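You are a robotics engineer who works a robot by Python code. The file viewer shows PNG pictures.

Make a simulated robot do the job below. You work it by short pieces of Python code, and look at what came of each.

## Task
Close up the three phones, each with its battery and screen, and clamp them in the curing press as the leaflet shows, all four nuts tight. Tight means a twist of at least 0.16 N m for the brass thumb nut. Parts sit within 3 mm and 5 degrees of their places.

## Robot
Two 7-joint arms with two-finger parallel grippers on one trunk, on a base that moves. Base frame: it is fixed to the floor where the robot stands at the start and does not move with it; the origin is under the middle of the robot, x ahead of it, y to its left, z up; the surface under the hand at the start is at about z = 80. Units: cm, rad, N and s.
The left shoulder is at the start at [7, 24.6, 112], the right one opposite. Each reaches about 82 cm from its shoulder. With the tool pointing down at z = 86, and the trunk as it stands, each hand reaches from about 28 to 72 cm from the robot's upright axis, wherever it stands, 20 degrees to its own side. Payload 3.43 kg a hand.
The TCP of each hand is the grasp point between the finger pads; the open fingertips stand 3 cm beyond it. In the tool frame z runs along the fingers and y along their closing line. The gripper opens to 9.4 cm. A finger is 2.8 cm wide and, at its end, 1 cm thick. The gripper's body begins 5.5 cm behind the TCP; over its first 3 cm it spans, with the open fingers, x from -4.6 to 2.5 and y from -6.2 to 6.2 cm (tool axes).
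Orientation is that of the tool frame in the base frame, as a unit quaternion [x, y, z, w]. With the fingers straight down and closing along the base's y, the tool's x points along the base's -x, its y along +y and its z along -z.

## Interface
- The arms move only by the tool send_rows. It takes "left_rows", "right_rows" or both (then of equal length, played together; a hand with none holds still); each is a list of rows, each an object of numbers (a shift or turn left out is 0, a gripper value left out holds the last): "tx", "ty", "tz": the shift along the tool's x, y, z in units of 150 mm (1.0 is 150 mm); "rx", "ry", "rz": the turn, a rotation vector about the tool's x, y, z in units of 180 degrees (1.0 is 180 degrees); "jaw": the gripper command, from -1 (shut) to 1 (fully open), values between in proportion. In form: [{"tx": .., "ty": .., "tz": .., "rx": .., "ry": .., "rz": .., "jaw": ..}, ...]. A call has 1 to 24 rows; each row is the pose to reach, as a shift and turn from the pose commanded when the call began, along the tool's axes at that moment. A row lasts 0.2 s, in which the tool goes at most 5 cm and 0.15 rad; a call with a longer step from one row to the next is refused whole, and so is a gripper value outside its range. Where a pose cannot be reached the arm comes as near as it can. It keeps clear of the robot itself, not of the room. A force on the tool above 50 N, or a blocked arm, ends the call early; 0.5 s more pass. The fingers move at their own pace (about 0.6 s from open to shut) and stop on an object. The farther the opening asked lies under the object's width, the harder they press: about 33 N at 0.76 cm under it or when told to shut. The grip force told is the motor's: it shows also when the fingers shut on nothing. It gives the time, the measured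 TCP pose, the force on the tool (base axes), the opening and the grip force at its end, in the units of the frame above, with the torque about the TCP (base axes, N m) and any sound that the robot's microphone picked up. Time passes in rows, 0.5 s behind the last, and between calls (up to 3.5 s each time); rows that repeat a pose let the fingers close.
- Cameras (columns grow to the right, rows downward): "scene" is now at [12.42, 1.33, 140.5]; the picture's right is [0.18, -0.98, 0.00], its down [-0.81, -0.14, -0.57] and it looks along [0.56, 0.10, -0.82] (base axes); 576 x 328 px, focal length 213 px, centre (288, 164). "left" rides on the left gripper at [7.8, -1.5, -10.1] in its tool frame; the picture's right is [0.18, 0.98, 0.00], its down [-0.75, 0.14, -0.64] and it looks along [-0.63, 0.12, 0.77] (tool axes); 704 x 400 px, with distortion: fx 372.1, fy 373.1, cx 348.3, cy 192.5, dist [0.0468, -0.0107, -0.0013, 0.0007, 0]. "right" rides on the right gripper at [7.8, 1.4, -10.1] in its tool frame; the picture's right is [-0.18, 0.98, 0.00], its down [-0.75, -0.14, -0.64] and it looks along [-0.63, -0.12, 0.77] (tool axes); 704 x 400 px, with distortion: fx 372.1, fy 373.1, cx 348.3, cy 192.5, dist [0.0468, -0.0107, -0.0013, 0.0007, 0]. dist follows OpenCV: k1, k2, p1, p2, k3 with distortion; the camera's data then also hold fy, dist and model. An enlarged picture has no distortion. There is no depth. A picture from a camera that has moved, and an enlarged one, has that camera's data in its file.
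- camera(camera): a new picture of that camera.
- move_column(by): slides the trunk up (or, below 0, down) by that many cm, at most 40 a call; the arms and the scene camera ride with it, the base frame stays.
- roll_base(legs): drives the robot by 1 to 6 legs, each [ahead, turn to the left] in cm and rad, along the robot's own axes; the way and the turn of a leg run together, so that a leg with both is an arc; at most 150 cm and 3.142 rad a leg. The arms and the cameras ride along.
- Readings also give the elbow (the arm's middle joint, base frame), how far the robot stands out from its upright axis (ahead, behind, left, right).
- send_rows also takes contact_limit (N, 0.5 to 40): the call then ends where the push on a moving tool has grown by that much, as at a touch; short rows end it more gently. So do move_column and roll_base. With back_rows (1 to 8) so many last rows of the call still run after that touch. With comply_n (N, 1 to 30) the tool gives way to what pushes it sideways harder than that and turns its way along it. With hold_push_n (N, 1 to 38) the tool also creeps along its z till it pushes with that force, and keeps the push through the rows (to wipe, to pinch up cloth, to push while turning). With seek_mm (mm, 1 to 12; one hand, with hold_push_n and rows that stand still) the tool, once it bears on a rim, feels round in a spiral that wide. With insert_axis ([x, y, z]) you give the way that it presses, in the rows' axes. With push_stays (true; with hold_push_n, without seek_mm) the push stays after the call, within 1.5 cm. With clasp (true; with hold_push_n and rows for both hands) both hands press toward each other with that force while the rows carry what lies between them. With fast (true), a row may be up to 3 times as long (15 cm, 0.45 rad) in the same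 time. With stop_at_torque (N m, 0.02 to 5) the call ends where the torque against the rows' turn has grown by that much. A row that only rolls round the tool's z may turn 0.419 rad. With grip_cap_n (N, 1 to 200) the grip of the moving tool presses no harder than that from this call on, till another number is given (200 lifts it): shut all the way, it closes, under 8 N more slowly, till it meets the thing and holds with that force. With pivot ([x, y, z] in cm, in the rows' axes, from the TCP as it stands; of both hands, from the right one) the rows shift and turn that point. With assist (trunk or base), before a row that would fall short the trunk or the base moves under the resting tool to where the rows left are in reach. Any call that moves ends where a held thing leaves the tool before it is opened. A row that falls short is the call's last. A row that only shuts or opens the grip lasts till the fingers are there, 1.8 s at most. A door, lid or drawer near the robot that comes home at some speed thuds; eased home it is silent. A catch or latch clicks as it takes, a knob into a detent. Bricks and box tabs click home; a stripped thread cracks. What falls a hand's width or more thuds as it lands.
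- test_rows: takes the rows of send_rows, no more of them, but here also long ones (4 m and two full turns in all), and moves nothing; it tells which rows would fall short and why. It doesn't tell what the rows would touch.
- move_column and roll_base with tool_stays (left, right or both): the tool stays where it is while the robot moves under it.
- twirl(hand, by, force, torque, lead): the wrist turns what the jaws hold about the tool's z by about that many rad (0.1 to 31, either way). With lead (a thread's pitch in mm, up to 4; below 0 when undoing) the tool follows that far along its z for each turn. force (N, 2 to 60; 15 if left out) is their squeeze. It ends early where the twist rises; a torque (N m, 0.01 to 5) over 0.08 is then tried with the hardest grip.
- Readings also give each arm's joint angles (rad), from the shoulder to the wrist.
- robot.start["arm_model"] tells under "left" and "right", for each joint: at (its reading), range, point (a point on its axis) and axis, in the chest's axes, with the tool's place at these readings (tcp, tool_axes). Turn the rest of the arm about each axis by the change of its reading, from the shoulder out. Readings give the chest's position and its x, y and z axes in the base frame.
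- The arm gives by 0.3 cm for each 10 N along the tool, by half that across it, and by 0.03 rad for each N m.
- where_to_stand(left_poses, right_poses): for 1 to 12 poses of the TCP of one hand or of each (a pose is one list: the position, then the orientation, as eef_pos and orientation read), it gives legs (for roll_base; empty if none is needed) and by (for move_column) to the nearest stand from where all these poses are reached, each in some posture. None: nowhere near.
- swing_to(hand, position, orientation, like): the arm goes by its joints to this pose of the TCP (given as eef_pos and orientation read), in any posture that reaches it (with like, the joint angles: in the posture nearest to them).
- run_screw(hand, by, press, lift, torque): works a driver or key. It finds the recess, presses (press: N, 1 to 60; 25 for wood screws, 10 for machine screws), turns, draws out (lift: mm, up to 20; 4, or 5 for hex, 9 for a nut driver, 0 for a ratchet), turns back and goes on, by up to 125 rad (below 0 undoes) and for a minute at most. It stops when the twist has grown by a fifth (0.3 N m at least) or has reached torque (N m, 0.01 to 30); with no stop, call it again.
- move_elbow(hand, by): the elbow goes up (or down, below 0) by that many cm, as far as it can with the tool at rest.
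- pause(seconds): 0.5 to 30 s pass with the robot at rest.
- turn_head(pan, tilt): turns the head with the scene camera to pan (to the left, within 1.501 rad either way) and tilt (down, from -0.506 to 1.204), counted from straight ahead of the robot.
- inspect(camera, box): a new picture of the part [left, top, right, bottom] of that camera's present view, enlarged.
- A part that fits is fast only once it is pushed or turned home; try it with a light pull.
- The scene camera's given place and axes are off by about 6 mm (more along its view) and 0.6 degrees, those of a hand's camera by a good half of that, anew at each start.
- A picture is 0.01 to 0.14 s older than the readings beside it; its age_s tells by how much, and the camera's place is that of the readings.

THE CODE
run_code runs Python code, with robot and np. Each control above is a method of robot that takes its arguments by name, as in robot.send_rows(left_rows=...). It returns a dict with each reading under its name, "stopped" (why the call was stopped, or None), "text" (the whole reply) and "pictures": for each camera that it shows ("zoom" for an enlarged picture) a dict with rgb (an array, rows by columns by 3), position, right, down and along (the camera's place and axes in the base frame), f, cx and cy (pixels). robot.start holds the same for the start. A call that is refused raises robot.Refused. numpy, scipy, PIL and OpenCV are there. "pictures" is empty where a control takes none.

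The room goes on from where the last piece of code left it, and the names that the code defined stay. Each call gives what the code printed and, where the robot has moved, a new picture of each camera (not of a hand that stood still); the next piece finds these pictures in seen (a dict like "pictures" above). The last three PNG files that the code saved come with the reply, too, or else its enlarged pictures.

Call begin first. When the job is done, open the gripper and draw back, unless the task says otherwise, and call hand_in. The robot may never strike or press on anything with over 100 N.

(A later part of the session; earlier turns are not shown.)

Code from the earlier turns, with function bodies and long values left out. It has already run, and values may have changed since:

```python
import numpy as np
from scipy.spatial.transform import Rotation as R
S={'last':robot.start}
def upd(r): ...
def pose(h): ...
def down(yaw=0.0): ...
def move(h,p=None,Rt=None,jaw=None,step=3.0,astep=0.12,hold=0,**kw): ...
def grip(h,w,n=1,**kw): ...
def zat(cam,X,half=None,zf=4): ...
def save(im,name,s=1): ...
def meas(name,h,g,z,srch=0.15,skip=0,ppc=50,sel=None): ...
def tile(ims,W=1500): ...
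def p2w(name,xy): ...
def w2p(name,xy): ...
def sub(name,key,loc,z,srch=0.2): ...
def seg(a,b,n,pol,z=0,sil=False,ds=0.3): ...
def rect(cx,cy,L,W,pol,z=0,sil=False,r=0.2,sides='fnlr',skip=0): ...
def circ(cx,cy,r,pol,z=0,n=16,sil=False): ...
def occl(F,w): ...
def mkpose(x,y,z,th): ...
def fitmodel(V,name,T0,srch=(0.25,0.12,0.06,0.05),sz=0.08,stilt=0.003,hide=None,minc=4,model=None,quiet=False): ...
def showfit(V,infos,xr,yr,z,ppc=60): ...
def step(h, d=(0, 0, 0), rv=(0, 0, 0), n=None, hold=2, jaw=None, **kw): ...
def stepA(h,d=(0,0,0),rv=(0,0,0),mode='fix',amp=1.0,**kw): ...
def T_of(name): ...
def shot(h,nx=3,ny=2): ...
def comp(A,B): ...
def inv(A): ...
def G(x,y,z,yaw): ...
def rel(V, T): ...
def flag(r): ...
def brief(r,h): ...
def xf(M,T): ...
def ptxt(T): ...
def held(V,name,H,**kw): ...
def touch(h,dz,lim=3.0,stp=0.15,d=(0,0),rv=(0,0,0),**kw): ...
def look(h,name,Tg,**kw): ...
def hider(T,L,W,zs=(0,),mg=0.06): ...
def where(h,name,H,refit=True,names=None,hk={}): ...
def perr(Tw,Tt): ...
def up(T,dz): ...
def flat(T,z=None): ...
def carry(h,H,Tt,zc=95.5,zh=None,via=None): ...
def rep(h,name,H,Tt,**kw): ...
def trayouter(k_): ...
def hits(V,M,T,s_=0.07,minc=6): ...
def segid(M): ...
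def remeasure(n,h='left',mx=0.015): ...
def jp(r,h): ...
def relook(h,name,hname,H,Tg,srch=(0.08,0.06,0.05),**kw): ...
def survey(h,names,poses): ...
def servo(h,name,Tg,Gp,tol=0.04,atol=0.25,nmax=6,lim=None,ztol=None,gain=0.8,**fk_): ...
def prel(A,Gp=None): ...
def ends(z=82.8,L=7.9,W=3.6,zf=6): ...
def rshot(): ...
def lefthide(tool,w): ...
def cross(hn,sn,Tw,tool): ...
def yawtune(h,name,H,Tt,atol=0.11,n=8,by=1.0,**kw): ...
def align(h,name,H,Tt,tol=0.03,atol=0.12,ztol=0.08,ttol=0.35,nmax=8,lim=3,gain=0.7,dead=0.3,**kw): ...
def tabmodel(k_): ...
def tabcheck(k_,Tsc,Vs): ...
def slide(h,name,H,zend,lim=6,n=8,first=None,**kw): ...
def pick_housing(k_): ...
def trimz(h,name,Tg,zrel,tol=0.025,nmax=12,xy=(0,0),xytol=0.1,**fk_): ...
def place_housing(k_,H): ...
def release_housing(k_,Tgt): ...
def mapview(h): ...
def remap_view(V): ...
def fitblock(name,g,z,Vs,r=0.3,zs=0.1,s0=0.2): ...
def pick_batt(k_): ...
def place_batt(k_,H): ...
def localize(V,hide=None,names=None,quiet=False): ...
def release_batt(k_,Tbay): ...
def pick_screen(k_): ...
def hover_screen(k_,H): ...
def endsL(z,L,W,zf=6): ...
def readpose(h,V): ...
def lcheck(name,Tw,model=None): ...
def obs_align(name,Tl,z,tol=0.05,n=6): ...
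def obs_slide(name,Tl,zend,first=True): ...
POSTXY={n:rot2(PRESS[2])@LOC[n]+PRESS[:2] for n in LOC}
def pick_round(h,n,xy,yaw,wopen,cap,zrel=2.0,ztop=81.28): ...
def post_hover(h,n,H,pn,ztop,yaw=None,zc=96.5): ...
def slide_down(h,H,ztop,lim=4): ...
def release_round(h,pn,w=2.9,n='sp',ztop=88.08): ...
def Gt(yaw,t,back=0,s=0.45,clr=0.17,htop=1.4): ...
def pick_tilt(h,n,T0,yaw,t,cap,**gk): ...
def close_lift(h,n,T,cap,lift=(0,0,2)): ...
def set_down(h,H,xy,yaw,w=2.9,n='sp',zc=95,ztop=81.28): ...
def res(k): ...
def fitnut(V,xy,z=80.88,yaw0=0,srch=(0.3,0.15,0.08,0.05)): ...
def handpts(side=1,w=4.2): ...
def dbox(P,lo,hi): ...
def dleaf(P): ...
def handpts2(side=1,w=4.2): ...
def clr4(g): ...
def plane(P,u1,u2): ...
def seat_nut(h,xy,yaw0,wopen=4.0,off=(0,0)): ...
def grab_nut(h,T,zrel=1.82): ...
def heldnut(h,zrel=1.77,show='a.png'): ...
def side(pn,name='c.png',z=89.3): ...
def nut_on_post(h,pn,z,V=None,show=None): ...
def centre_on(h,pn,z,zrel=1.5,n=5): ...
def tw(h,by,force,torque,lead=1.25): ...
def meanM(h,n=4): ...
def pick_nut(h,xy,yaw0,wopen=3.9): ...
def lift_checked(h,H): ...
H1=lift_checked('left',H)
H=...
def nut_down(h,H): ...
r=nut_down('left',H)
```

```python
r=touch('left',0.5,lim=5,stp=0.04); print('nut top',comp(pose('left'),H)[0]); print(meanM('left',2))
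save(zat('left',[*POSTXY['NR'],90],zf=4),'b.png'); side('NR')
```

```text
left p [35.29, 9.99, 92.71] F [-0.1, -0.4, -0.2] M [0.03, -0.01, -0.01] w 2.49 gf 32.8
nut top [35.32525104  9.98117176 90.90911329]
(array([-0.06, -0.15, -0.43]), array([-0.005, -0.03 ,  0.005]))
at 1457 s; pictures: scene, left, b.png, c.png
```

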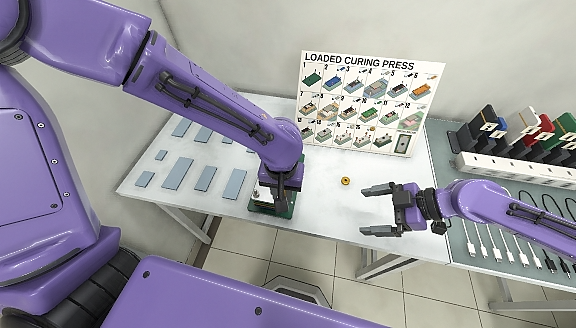

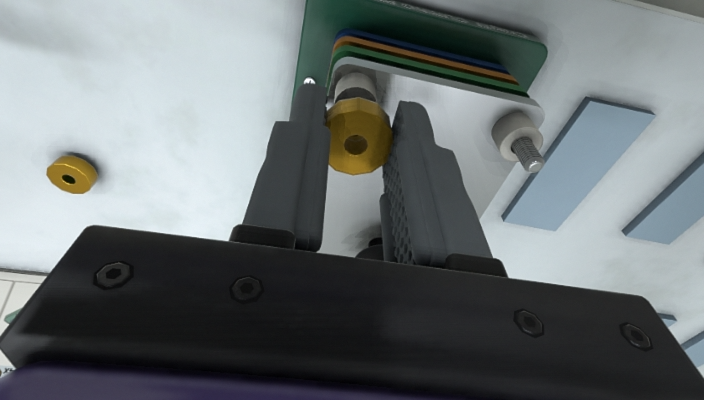

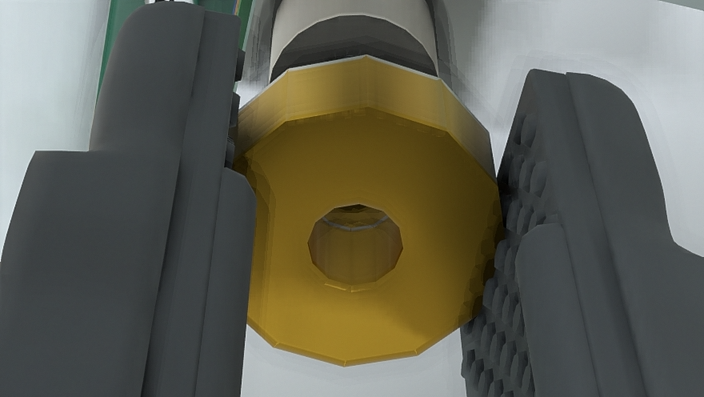

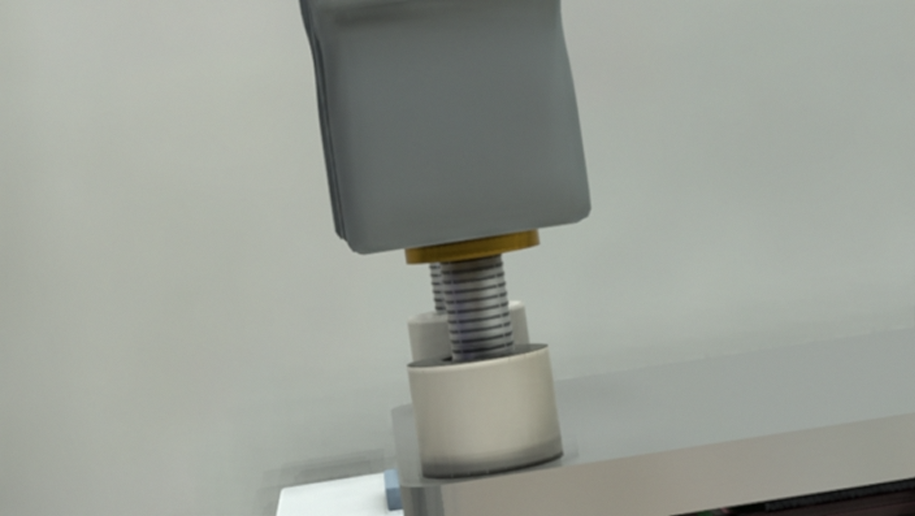

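```python
r=touch('left',1.0,lim=4,stp=0.05); print('nut top',comp(pose('left'),H)[0]); print(meanM('left',2))
save(zat('left',[*POSTXY['NR'],90],zf=4),'b.png'); side('NR')
```

```text
STOPPED: stopped in row 14 (left hand): the force on the tool changed by as much as was asked; the commanded pose now l
left p [35.31, 9.8, 92.11] F [-1.2, -0.3, -0.3] M [0.01, 0.04, 0.0] w 2.49 gf 33.1
nut top [35.3416536   9.79100258 90.3090473 ]
(array([-1.23,  0.08,  0.77]), array([0.005, 0.07 , 0.025]))
at 1461 s; pictures: scene, left, b.png, c.png
```

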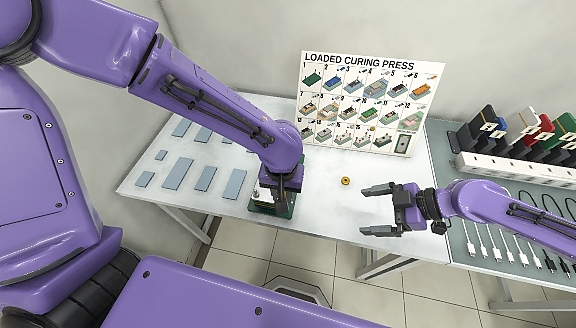

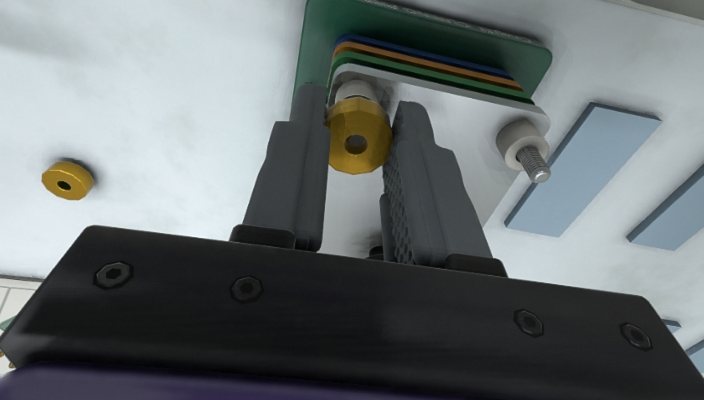

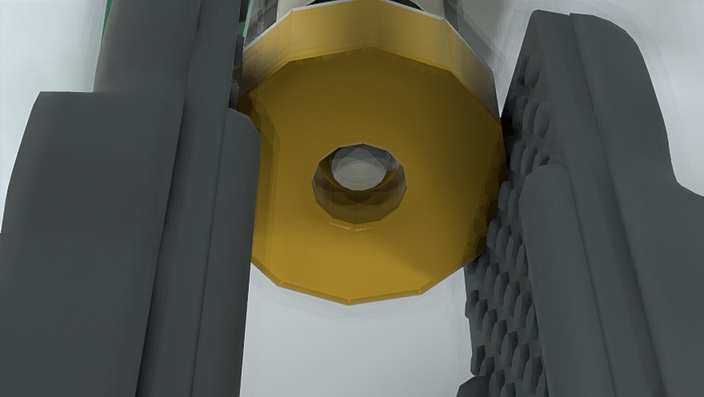

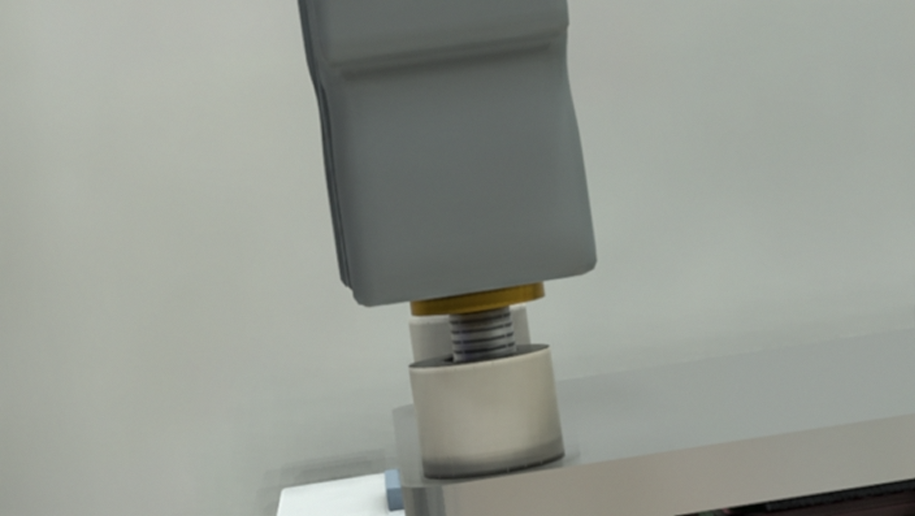

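```python
r=tw('left',6.28,25,0.07)
save(zat('left',[*POSTXY['NR'],90],zf=3),'b.png'); side('NR')
```

```text
>> fingers rolled: 6.283
  >> strokes: 3
left p [35.22, 9.79, 91.96] F [0.0, -0.6, -0.5] M [-0.02, 0.01, 0.04] w 3.92 gf 0.0
  q [1.857, 0.744, 1.274, 2.265, -0.986, -1.625, -1.075] elbow [29.27, 42.29, 117.95] out [45.7, 27.2, 49.1, 59.1]
at 1479 s; pictures: scene, left, b.png, c.png
```

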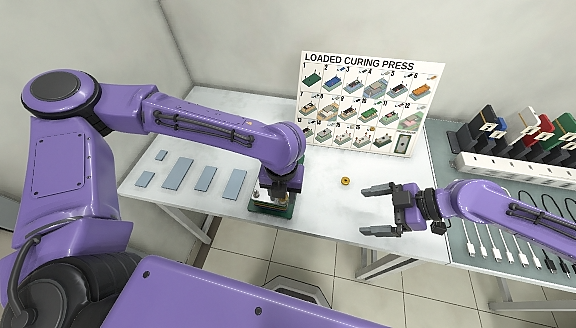

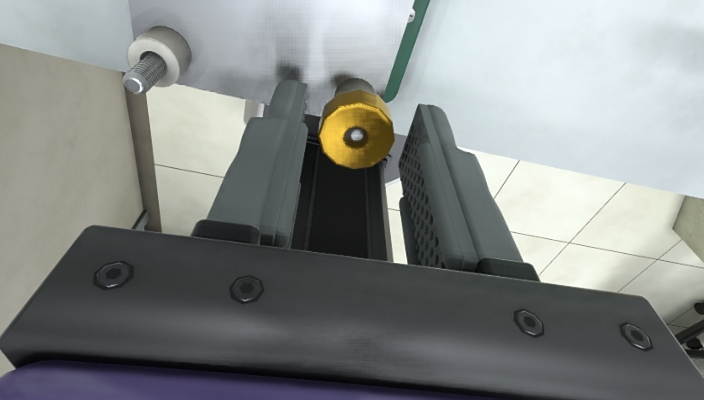

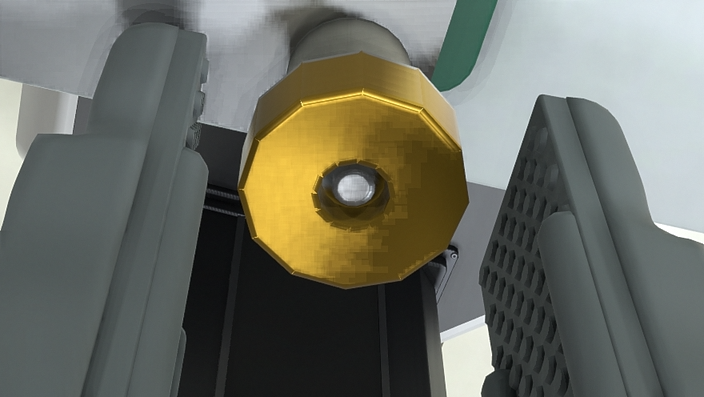

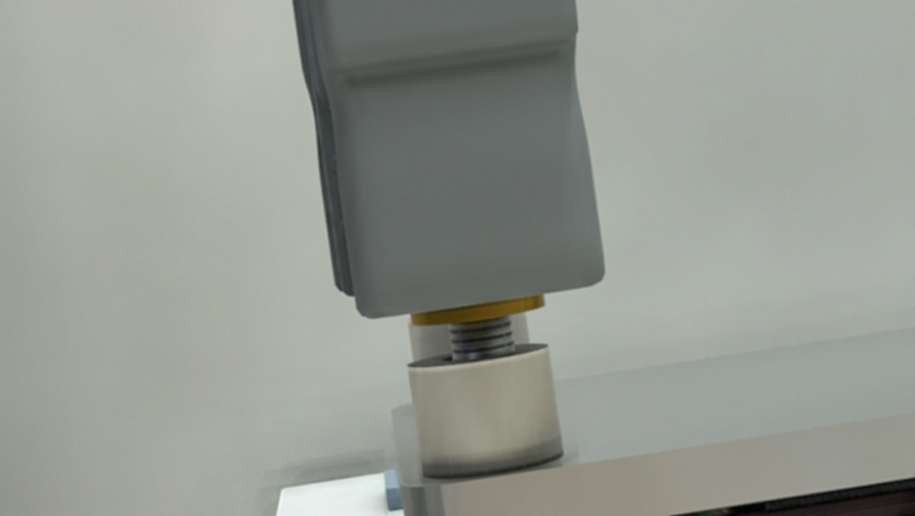

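```python
r=step('left',(0,0,-0.25),contact_limit=4)
r=tw('left',31,25,0.07)
save(zat('left',[*POSTXY['NR'],89.5],zf=3),'b.png'); side('NR')
```

```text
>> fingers rolled: 17.977
  >> strokes: 7
left p [35.54, 10.03, 91.47] F [0.1, -0.7, -0.4] M [0.02, 0.01, 0.04] w 3.92 gf 0.0
  q [1.093, 0.712, 1.967, 2.253, -0.93, -2.347, -3.002] elbow [28.45, 41.71, 102.2] out [43.4, 27.2, 48.7, 59.1]
at 1542 s; pictures: scene, left, b.png, c.png
```

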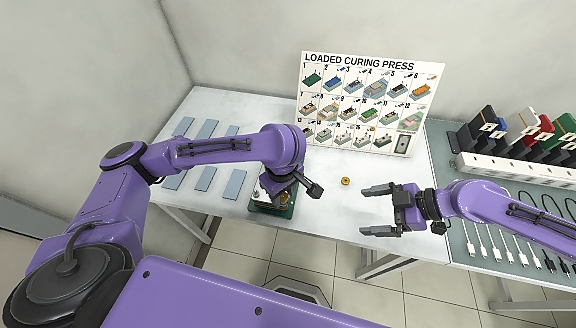

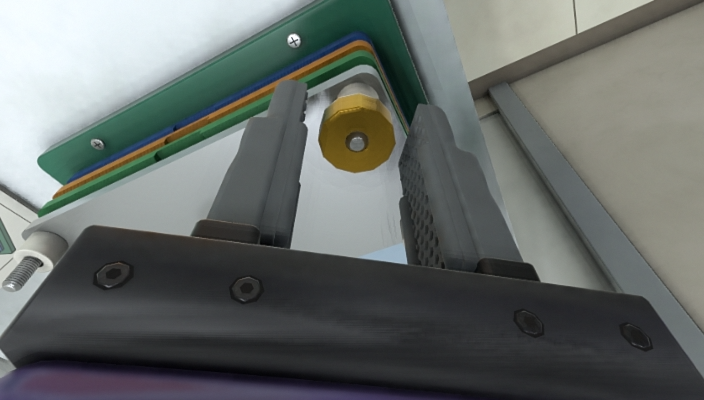

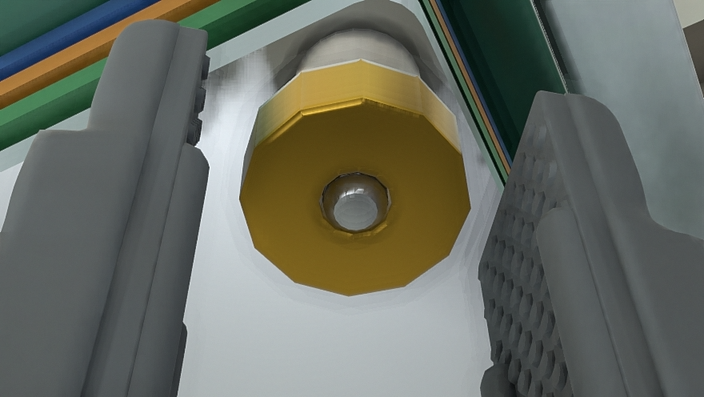

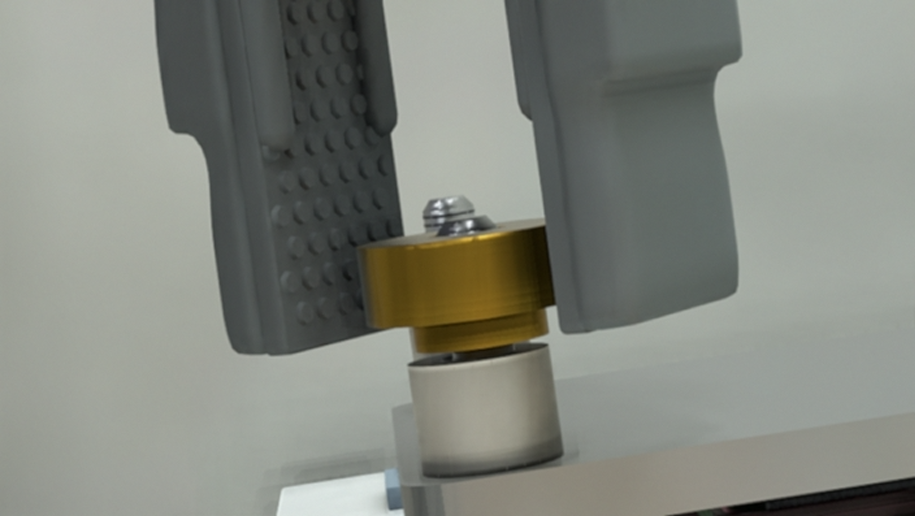

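```python
print(r['text'][-300:])
r=step('left',(0,0,3.5),n=4,contact_limit=4)
r=upd(robot.move_elbow(hand='left',by=30)); jp(r,'left')
def yaw_of(h): return (pose(h)[1]*down(0).inv()).as_euler('ZYX',degrees=True)[0]
def turn_to(h,dyaw):
    n=int(np.ceil(abs(dyaw)/20)); r=step(h,rv=(0,0,np.radians(dyaw)),n=n,hold=1); return r
print(yaw_of('left'))
r=turn_to('left',150); jp(r,'left'); print(yaw_of('left'))
```

```text
unk travel left (down, up): [-70.0, 14.0]
robot x, y, heading: [-0.03, -0.17, 0.008]
stands out: [43.4, 27.2, 48.7, 59.1]
chest position: [-0.07, -0.11, 111.96]
chest axes: [[1.0, 0.003, -0.0001], [-0.003, 1.0, 0.0], [0.0001, 0.0, 1.0]]
head pan, tilt: [0.25, 0.979]
fingers rolled: 17.977
strokes: 7
  q [1.262, 0.726, 1.925, 2.255, -0.803, -2.316, -2.983] elbow [29.56, 41.7, 105.66] out [43.4, 27.2, 48.9, 59.1]
55.794488818926
  q [1.742, 0.784, 1.491, 2.264, -0.878, -1.838, -0.639] elbow [29.26, 42.92, 115.04] out [44.6, 27.2, 49.4, 59.2]
-153.98446776349388
at 1547 s; pictures: scene, left
```

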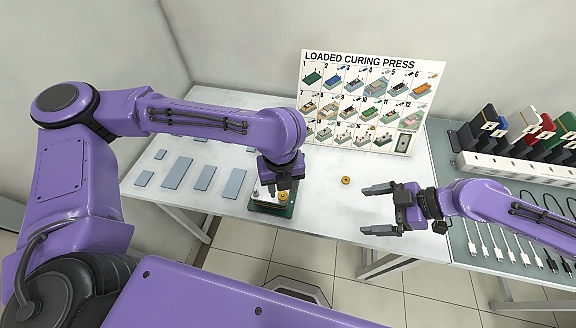

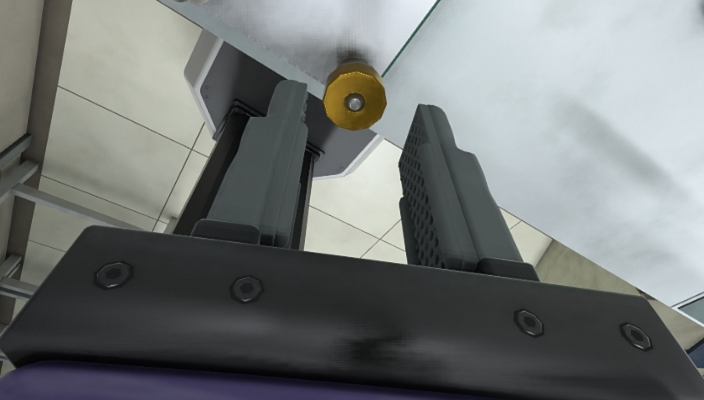

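```python
r=upd(robot.move_elbow(hand='left',by=25)); jp(r,'left')
r=turn_to('left',157); jp(r,'left'); print(yaw_of('left'))
p,_=pose('left'); r=move('left',[35.42,9.88,93.5],down(3),hold=1,contact_limit=4)
T=centre_on('left','NR',89.62,zrel=1.5)
r=tw('left',6.5,25,0.1)
side('NR')
```

```text
q [2.855, 0.035, 0.513, 2.264, -0.079, -0.757, -1.789] elbow [17.45, 24.25, 138.77] out [44.6, 27.2, 31.4, 59.1]
  q [2.927, -0.112, 0.464, 2.257, 0.19, -0.747, 0.717] elbow [15.54, 19.99, 138.8] out [43.4, 27.2, 30.9, 59.1]
2.864180923529611
nut [35.292  9.951 89.695] yaw -11.2 tool-nut [0.076 0.055 3.853] score 48.8 / 60
nut [35.362  9.936 89.779] yaw -11.2 tool-nut [-0.065 -0.046  1.416] score 44.0 / 58
nut [35.286  9.961 89.701] yaw -11.2 tool-nut [-0.038 -0.052  1.499] score 48.0 / 60
STOPPED: the twist at the wrist rose to the torque asked for
  >> fingers rolled: 0.628
  >> strokes: 2
  >> stopped: the twist at the wrist rose to the torque asked for
left p [35.38, 9.76, 91.06] F [0.6, -0.3, -0.7] M [-0.01, -0.01, -0.02] w 4.14 gf 0.2
  q [2.531, 0.314, 0.665, 2.26, -0.696, -0.887, 1.754] elbow [24.78, 31.76, 132.97] out [43.4, 27.2, 38.9, 59.1]
at 1571 s; pictures: scene, left, c.png
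```

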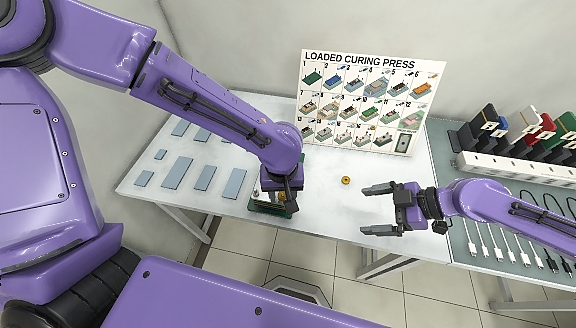

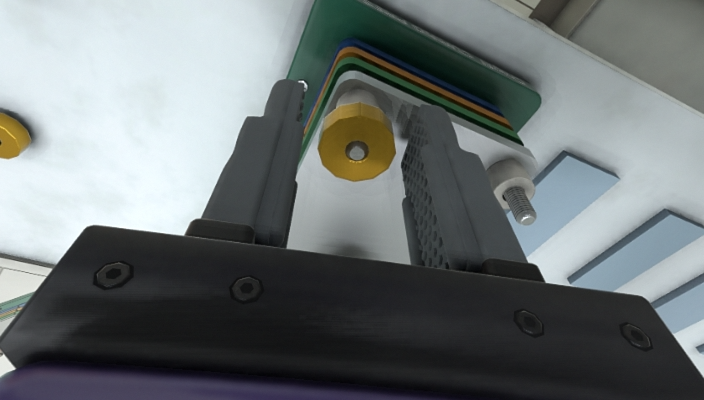

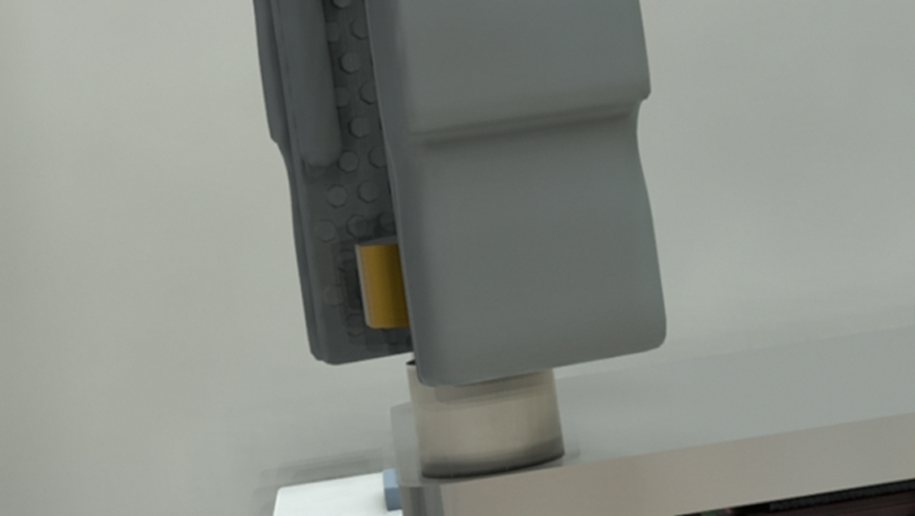

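```python
r=step('left',(0,0,5),n=5,hold=1,contact_limit=4)
a=zat('right',[50.25,-6.28,80.6],zf=6); save(a['rgb'][::-1,::-1].copy(),'b.png',1.3); side('NR')
r=move('right',[40,-29,99],step=2.5)
r=move('left',[42,4,97],down(0),astep=0.14)
H=pick_nut('left',(50.15,-6.3),0)
```

```text
q [1.998, -0.14, 0.846, 1.288, -0.508, -1.223, 1.393] elbow [33.32, 18.54, 121.44] out [55.8, 27.2, 30.9, 60.1]
nut [49.991 -6.832 81.309] yaw 7.7 score 28.3 / 58
nut [49.834 -6.832 81.382] yaw 16.6 score 39.6 / 60
   off [0.103 0.194 3.694]
nut [49.738 -6.897 81.388] yaw 16.0 score 47.0 / 60
   off [-0.016  0.003  2.053]
nut [49.82  -6.879 81.345] yaw -7.1 score 29.0 / 60
   off [-0.091  0.05   2.065]
nut [49.743 -6.84  81.346] yaw 16.0 score 49.4 / 60
   off [0.084 0.043 1.761]
nut [49.759 -7.047 81.383] yaw 15.8 score 46.4 / 60
   off [-0.003 -0.027  1.854]
left p [49.89, -6.9, 83.21] F [0.3, 0.2, 0.5] M [0.0, -0.03, -0.04] w 2.69 gf 31.7
held pos [0.014 -0.003 1.848] rot [-0.01 0.01 -2.31] score 30.7 / 45
left p [49.95, -7.13, 83.9] F [0.0, -0.5, -0.7] M [0.02, -0.01, 0.01] w 2.69 gf 31.2
held pos [0.012 -0.002 1.850] rot [-0.01 0.01 -2.71] score 31.2 / 44
at 1593 s; pictures: scene, right, left, b.png, c.png, a.png
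```

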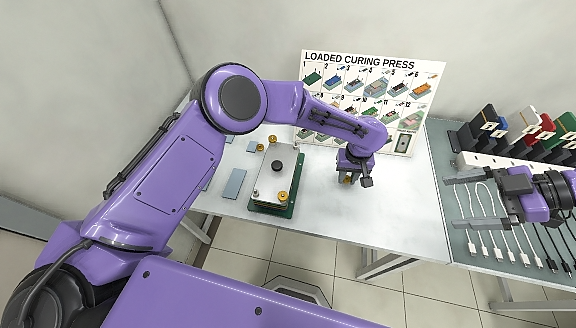

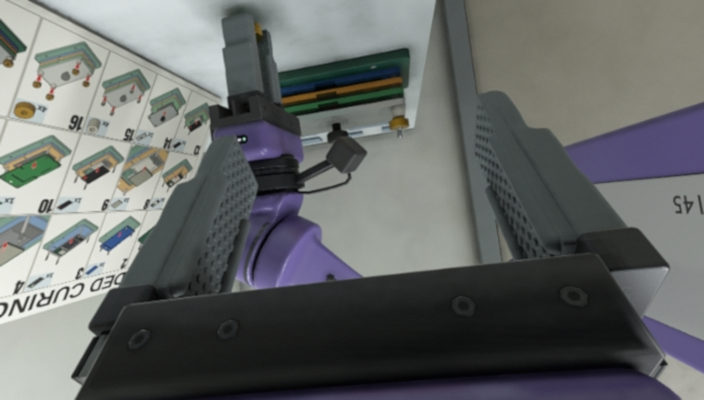

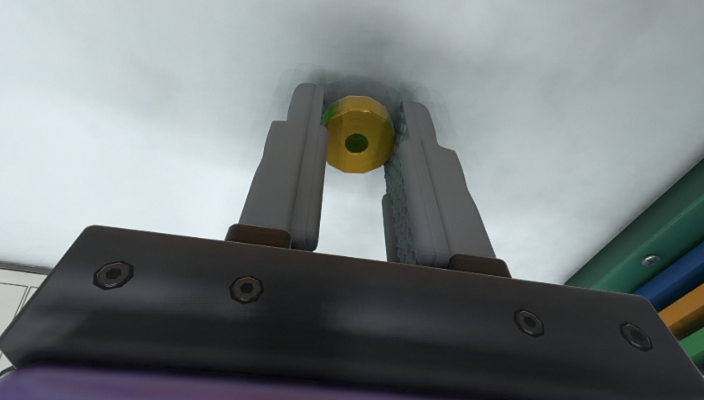

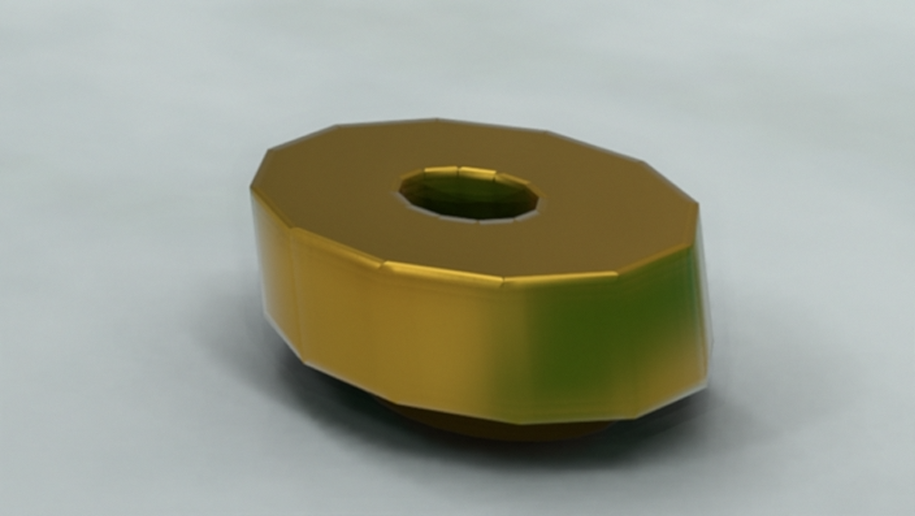

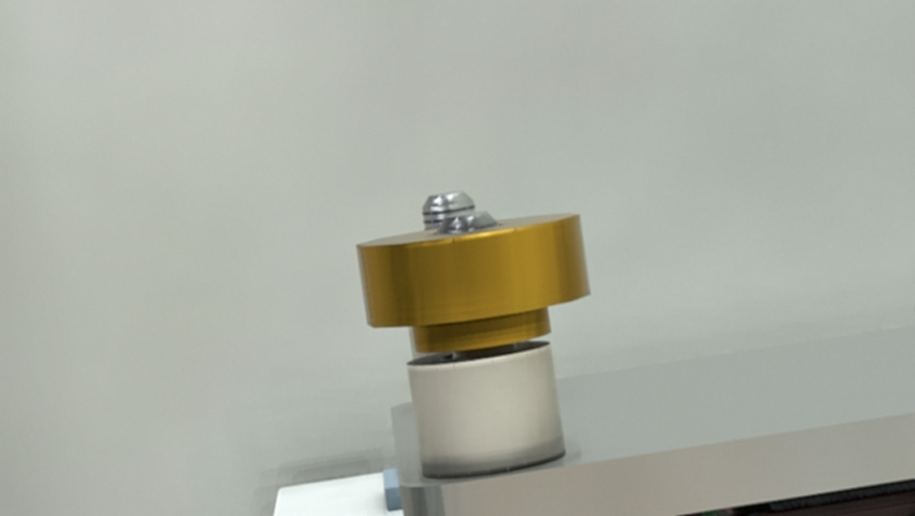

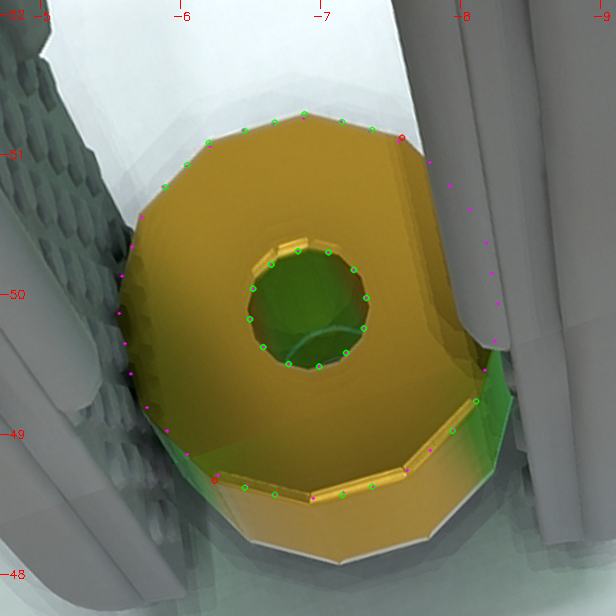

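```python
r=touch('left',0.8,lim=3,stp=0.07); r=grip('left',3.9,3); r=step('left',(0,0,3),n=4,contact_limit=4)
def fitnut(V,xy,z=81.33,yaw0=0,srch=(0.3,0.15,0.08,0.05)):
    best=None
    for y_ in yaw0+np.arange(-15,15,5):
        T,info=fitmodel(V,'nut',mkpose(xy[0],xy[1],z,y_),srch=srch,sz=0.05,stilt=0.001,quiet=True)
        if info is None: continue
        T,info=fitmodel(V,'nut',mkpose(T[0][0],T[0][1],z,T[1].as_euler('ZYX',degrees=True)[0]),srch=(0.08,0.05),sz=0.05,stilt=0.001,quiet=True)
        if info is None: continue
        sc=np.exp(-(info['e']/0.012)**2).sum()
        if best is None or sc>best[0]: best=(sc,T,info)
    sc,T,info=best; y_=T[1].as_euler('ZYX',degrees=True)[0]; y_=(y_-yaw0+15)%30-15+yaw0
    print('nut',T[0].round(3),'yaw',round(y_,1),'score',round(sc,1),'/',info['ok'].sum()); return mkpose(*T[0],y_),info
H=pick_nut('left',(49.8,-6.95),14)
```

```text
left p [49.82, -6.85, 83.29] F [-0.5, 0.0, -0.4] M [0.02, -0.04, 0.0] w 2.69 gf 31.6
  q [2.035, -0.183, 0.792, 1.295, -0.436, -1.176, 1.599] elbow [32.91, 17.5, 122.42] out [55.4, 27.2, 30.9, 60.1]
nut [49.852 -6.908 81.43 ] yaw 14.8 score 38.5 / 60
nut [49.867 -7.004 81.423] yaw 15.3 score 49.1 / 60
   off [0.053 0.053 3.708]
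nut [49.907 -7.015 81.446] yaw 15.0 score 45.8 / 60
   off [-0.005 -0.023  2.093]
nut [49.909 -7.096 81.409] yaw 15.0 score 48.5 / 60
   off [0.105 0.005 1.85 ]
nut [49.853 -6.954 81.389] yaw 15.4 score 49.2 / 60
   off [0.007 0.055 1.902]
left p [49.89, -7.03, 83.28] F [0.4, -0.7, 0.2] M [-0.02, -0.01, 0.0] w 2.63 gf 31.9
held pos [-0.013 0.013 1.885] rot [0.00 0.01 -0.41] score 37.8 / 44
left p [49.94, -7.06, 84.14] F [-0.2, 0.1, -0.2] M [-0.01, -0.01, 0.04] w 2.6 gf 31.7
held pos [-0.014 0.012 1.884] rot [0.00 0.01 -0.09] score 36.3 / 44
at 1613 s; pictures: scene, left, a.png
```

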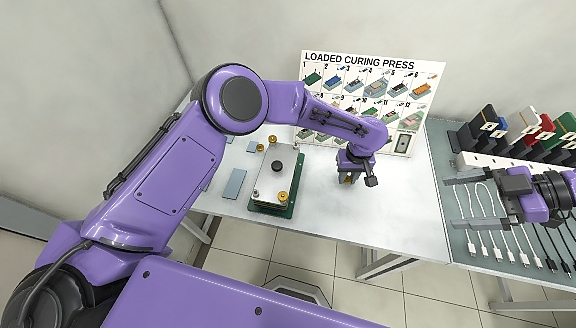

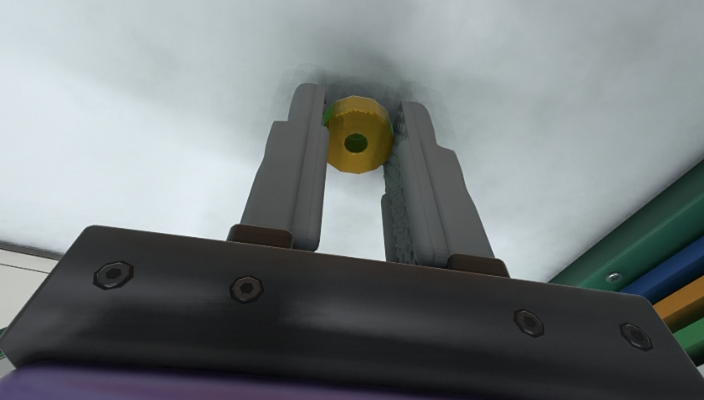

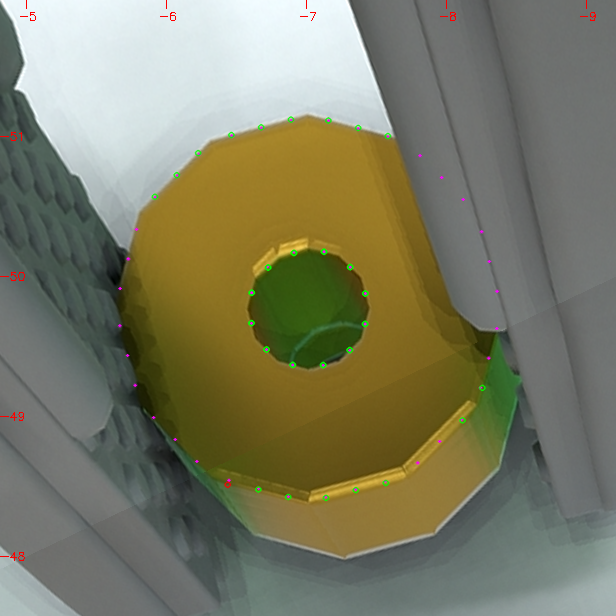

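```python
def unbias(H,dz=0.11):
    c=np.array([7.8,-1.5,-10.1]); p=H[0]; return (c+(p-c)*((p[2]+dz-c[2])/(p[2]-c[2])),H[1])
H1=lift_checked('left',H)
if H1 is not None:
    H=unbias(H1); print(H[0]); V,Tw,Tt=post_hover('left','nut',H,'FR',91.45,zc=94.5); jp(S['last'],'left'); brief(S['last'],'left')
    r=move('right',[50,-13,91],down(85)*R.from_euler('y',-48,degrees=True),step=2); jp(r,'right')
    save(zat('left',[*POSTXY['FR'],90],zf=3),'b.png'); side('FR')
```

```text
held pos [-0.010 0.012 1.874] rot [0.00 0.00 -0.58] score 32.6 / 44
w 2.6
held pos [-0.008 0.013 1.872] rot [0.00 0.00 -0.37] score 34.7 / 44
w 2.6
held pos [-0.002 0.014 1.865] rot [-0.00 0.01 -0.24] score 34.1 / 44
w 2.6
[-7.35897521e-02 -2.87334598e-04  1.97548578e+00]
[2.203, 0.316, 0.768, 1.538, -0.511, -1.318, 1.218] [30.89, 31.92, 126.54]
  vis [-0.103  0.19   1.056] [-0.03 -0.34 -0.27] read [-0.14  0.11  1.04] map (45, array([0.009, 0.004, 0.015]))
  vis [-0.093 -0.023  0.076] [-0.11 -0.31 -0.15] read [ 0.08 -0.11  0.09] map (28, array([0.017, 0.004, 0.015]))
  vis [-0.067 -0.033  0.027] [-0.13 -0.29 -0.13] read [ 0.11 -0.12  0.04] map (31, array([0.017, 0.004, 0.015]))
  vis [ 0.155 -0.058 -0.03 ] [-0.06 -0.42 -0.33] read [ 0.21 -0.16  0.01] map (42, array([0.009, 0.005, 0.013]))
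  vis [-0.064 -0.018  0.034] [ 0.35  0.25 -0.12] read [ 0.03 -0.06  0.  ] map (26, array([0.018, 0.004, 0.015]))
  vis [-0.074 -0.017  0.017] [ 0.36  0.24 -0.47] read [ 0.02 -0.06 -0.  ] map (27, array([0.017, 0.005, 0.015]))
  vis [ 0.174  0.003 -0.006] [ 0.35  0.18 -0.32] read [0.14 0.01 0.04] map (38, array([0.009, 0.005, 0.014]))
  vis [-0.107  0.051 -0.033] [ 0.35  0.18 -0.16] read [ 0.05  0.03 -0.04] map (28, array([0.017, 0.004, 0.015]))
  q [2.178, 0.295, 0.761, 1.515, -0.51, -1.311, 1.211] elbow [31.14, 31.33, 125.73] out [60.2, 27.2, 38.8, 60.1]
left p [54.19, 10.91, 93.42] F [-0.2, 1.2, -1.0] M [-0.01, 0.02, 0.01] w 2.6 gf 31.7
  q [1.974, 0.946, 0.853, 1.841, -0.332, -0.763, -1.108] elbow [24.94, -46.54, 116.89] out [60.2, 27.2, 38.8, 54.7]
at 1628 s; pictures: scene, right, left, a.png, b.png, c.png
```

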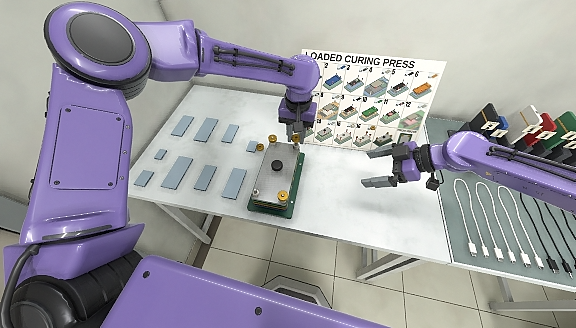

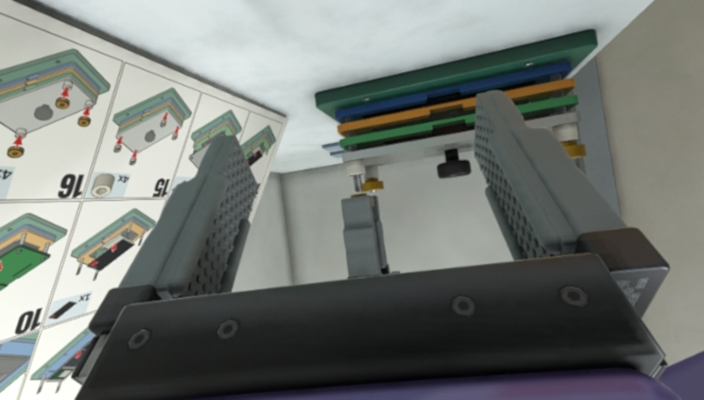

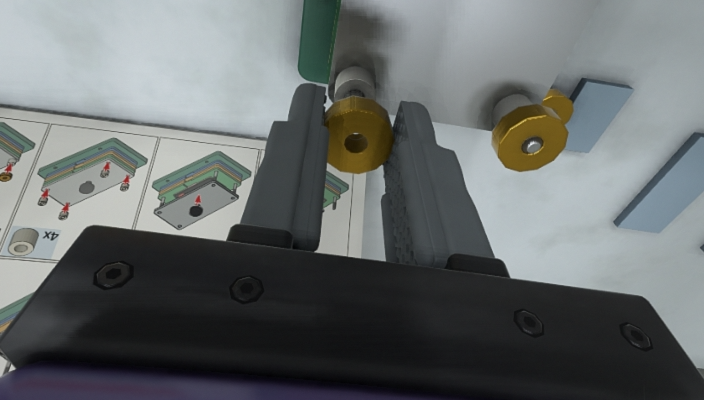

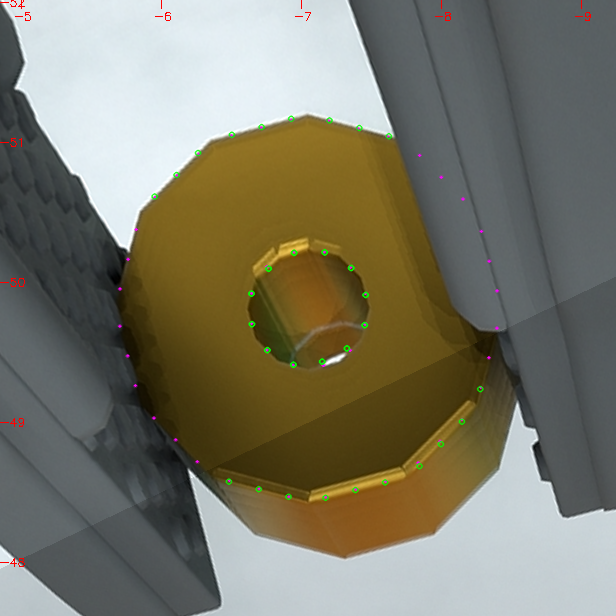

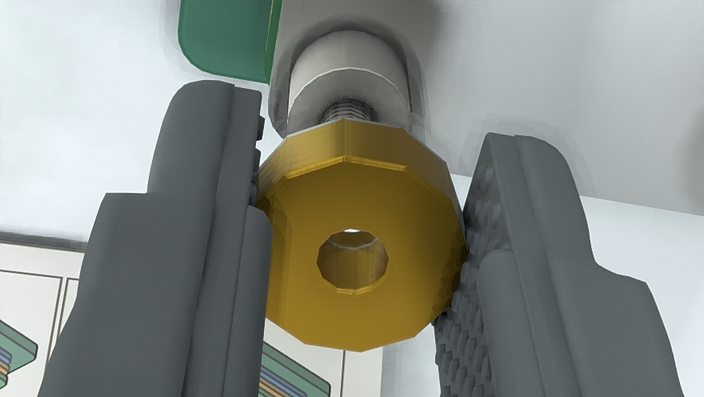

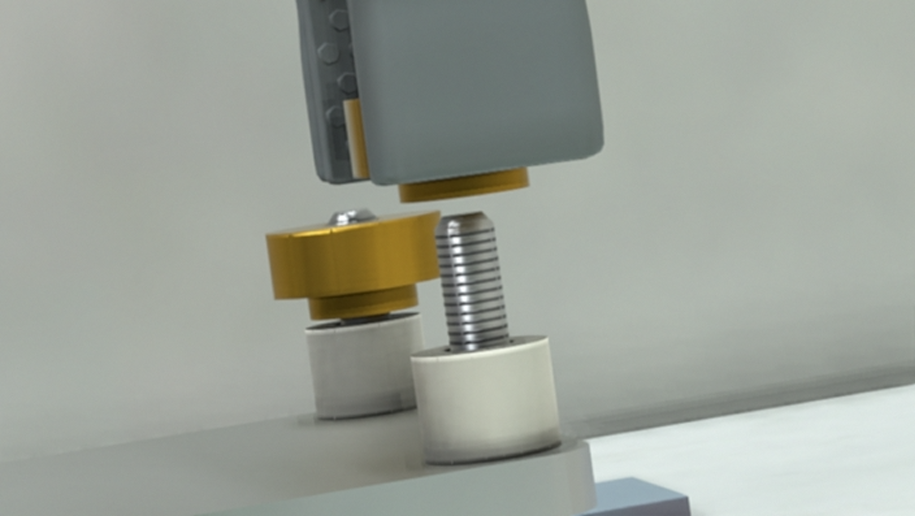

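```python
def nut_down(h,H):
    for it in range(4):
        z=comp(pose(h),H)[0][2]
        r=touch(h,min(1.0,z-89.85),lim=4.5,stp=0.05); z=comp(pose(h),H)[0][2]; print('nut top',comp(pose(h),H)[0])
        if r['stopped'] or z<90.0: break
    print(meanM(h,2)); return z
z=nut_down('left',H)
save(zat('left',[*POSTXY['FR'],90],zf=4),'b.png'); side('FR')
```

```text
left p [54.13, 10.91, 92.41] F [0.3, -1.4, 0.2] M [-0.03, -0.03, 0.0] w 2.51 gf 28.6
nut top [54.18754593 10.92063174 90.43401036]
left p [54.34, 10.76, 92.21] F [1.1, -1.8, 4.2] M [0.01, 0.02, 0.0] w 2.51 gf 28.9
nut top [54.40149568 10.77072234 90.23412983]
STOPPED: stopped in row 6 (left hand): the force on the tool changed by as much as was asked; the commanded pose now li
left p [54.34, 10.76, 92.2] F [0.1, -3.3, 0.2] M [0.02, 0.04, -0.02] w 2.51 gf 29.0
nut top [54.40537194 10.77462344 90.2242793 ]
(array([ 0.48, -2.63,  0.46]), array([-0.01 , -0.04 , -0.035]))
at 1638 s; pictures: scene, left, b.png, c.png
```

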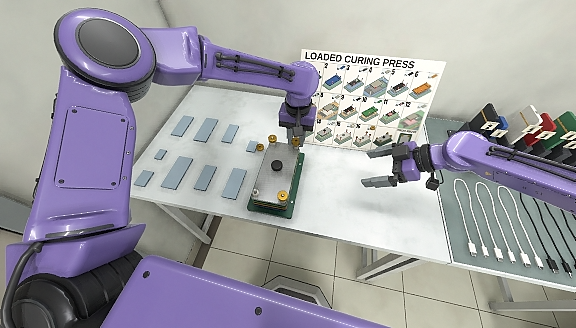

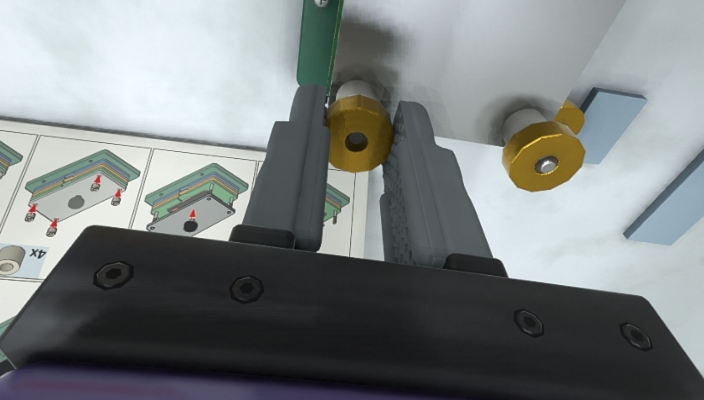

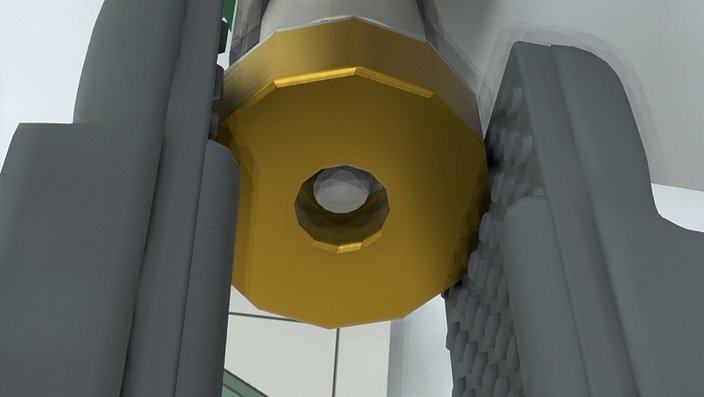

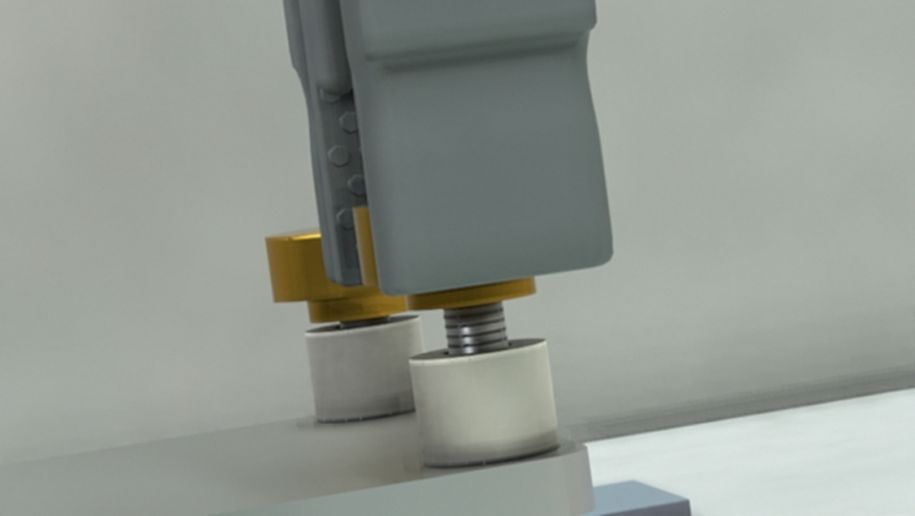

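```python
r=step('left',(0,-0.05,0))
r=tw('left',6.28,25,0.07); side('FR','a.png')
r=step('left',(0,0,-0.3),contact_limit=4)
r=tw('left',12.5,25,0.07); side('FR','b.png')
r=upd(robot.move_elbow(hand='left',by=15)); jp(r,'left')
r=tw('left',9,25,0.07); side('FR','c.png')
```

```text
>> fingers rolled: 6.283
  >> strokes: 3
left p [54.31, 10.79, 91.88] F [0.5, -0.2, -0.5] M [0.0, -0.02, -0.01] w 3.95 gf 0.0
  q [1.967, 0.433, 1.03, 1.518, -0.742, -1.487, -1.749] elbow [32.81, 34.54, 120.65] out [64.8, 27.2, 42.3, 54.7]
  >> fingers rolled: 12.497
  >> strokes: 5
left p [54.34, 10.93, 91.56] F [-0.1, 0.9, -0.2] M [-0.01, 0.03, 0.01] w 3.95 gf 0.1
  q [2.194, 0.22, 0.663, 1.508, -0.459, -1.218, -1.946] elbow [31.55, 29.42, 126.27] out [64.8, 27.2, 36.6, 54.7]
  q [2.372, -0.126, 0.284, 1.51, 0.11, -1.026, -2.372] elbow [28.82, 19.9, 129.89] out [64.7, 27.2, 30.9, 54.7]
STOPPED: the twist at the wrist rose to the torque asked for
  >> fingers rolled: 5.76
  >> strokes: 7
  >> stopped: the twist at the wrist rose to the torque asked for
left p [54.35, 10.84, 91.26] F [-0.7, -0.1, -0.3] M [0.03, 0.0, -0.01] w 4.04 gf 0.0
  q [2.246, 0.115, 0.539, 1.485, -0.286, -1.161, -1.937] elbow [31.08, 26.59, 127.4] out [64.7, 27.2, 33.3, 54.7]
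at 1751 s; pictures: scene, left, a.png, b.png, c.png
```

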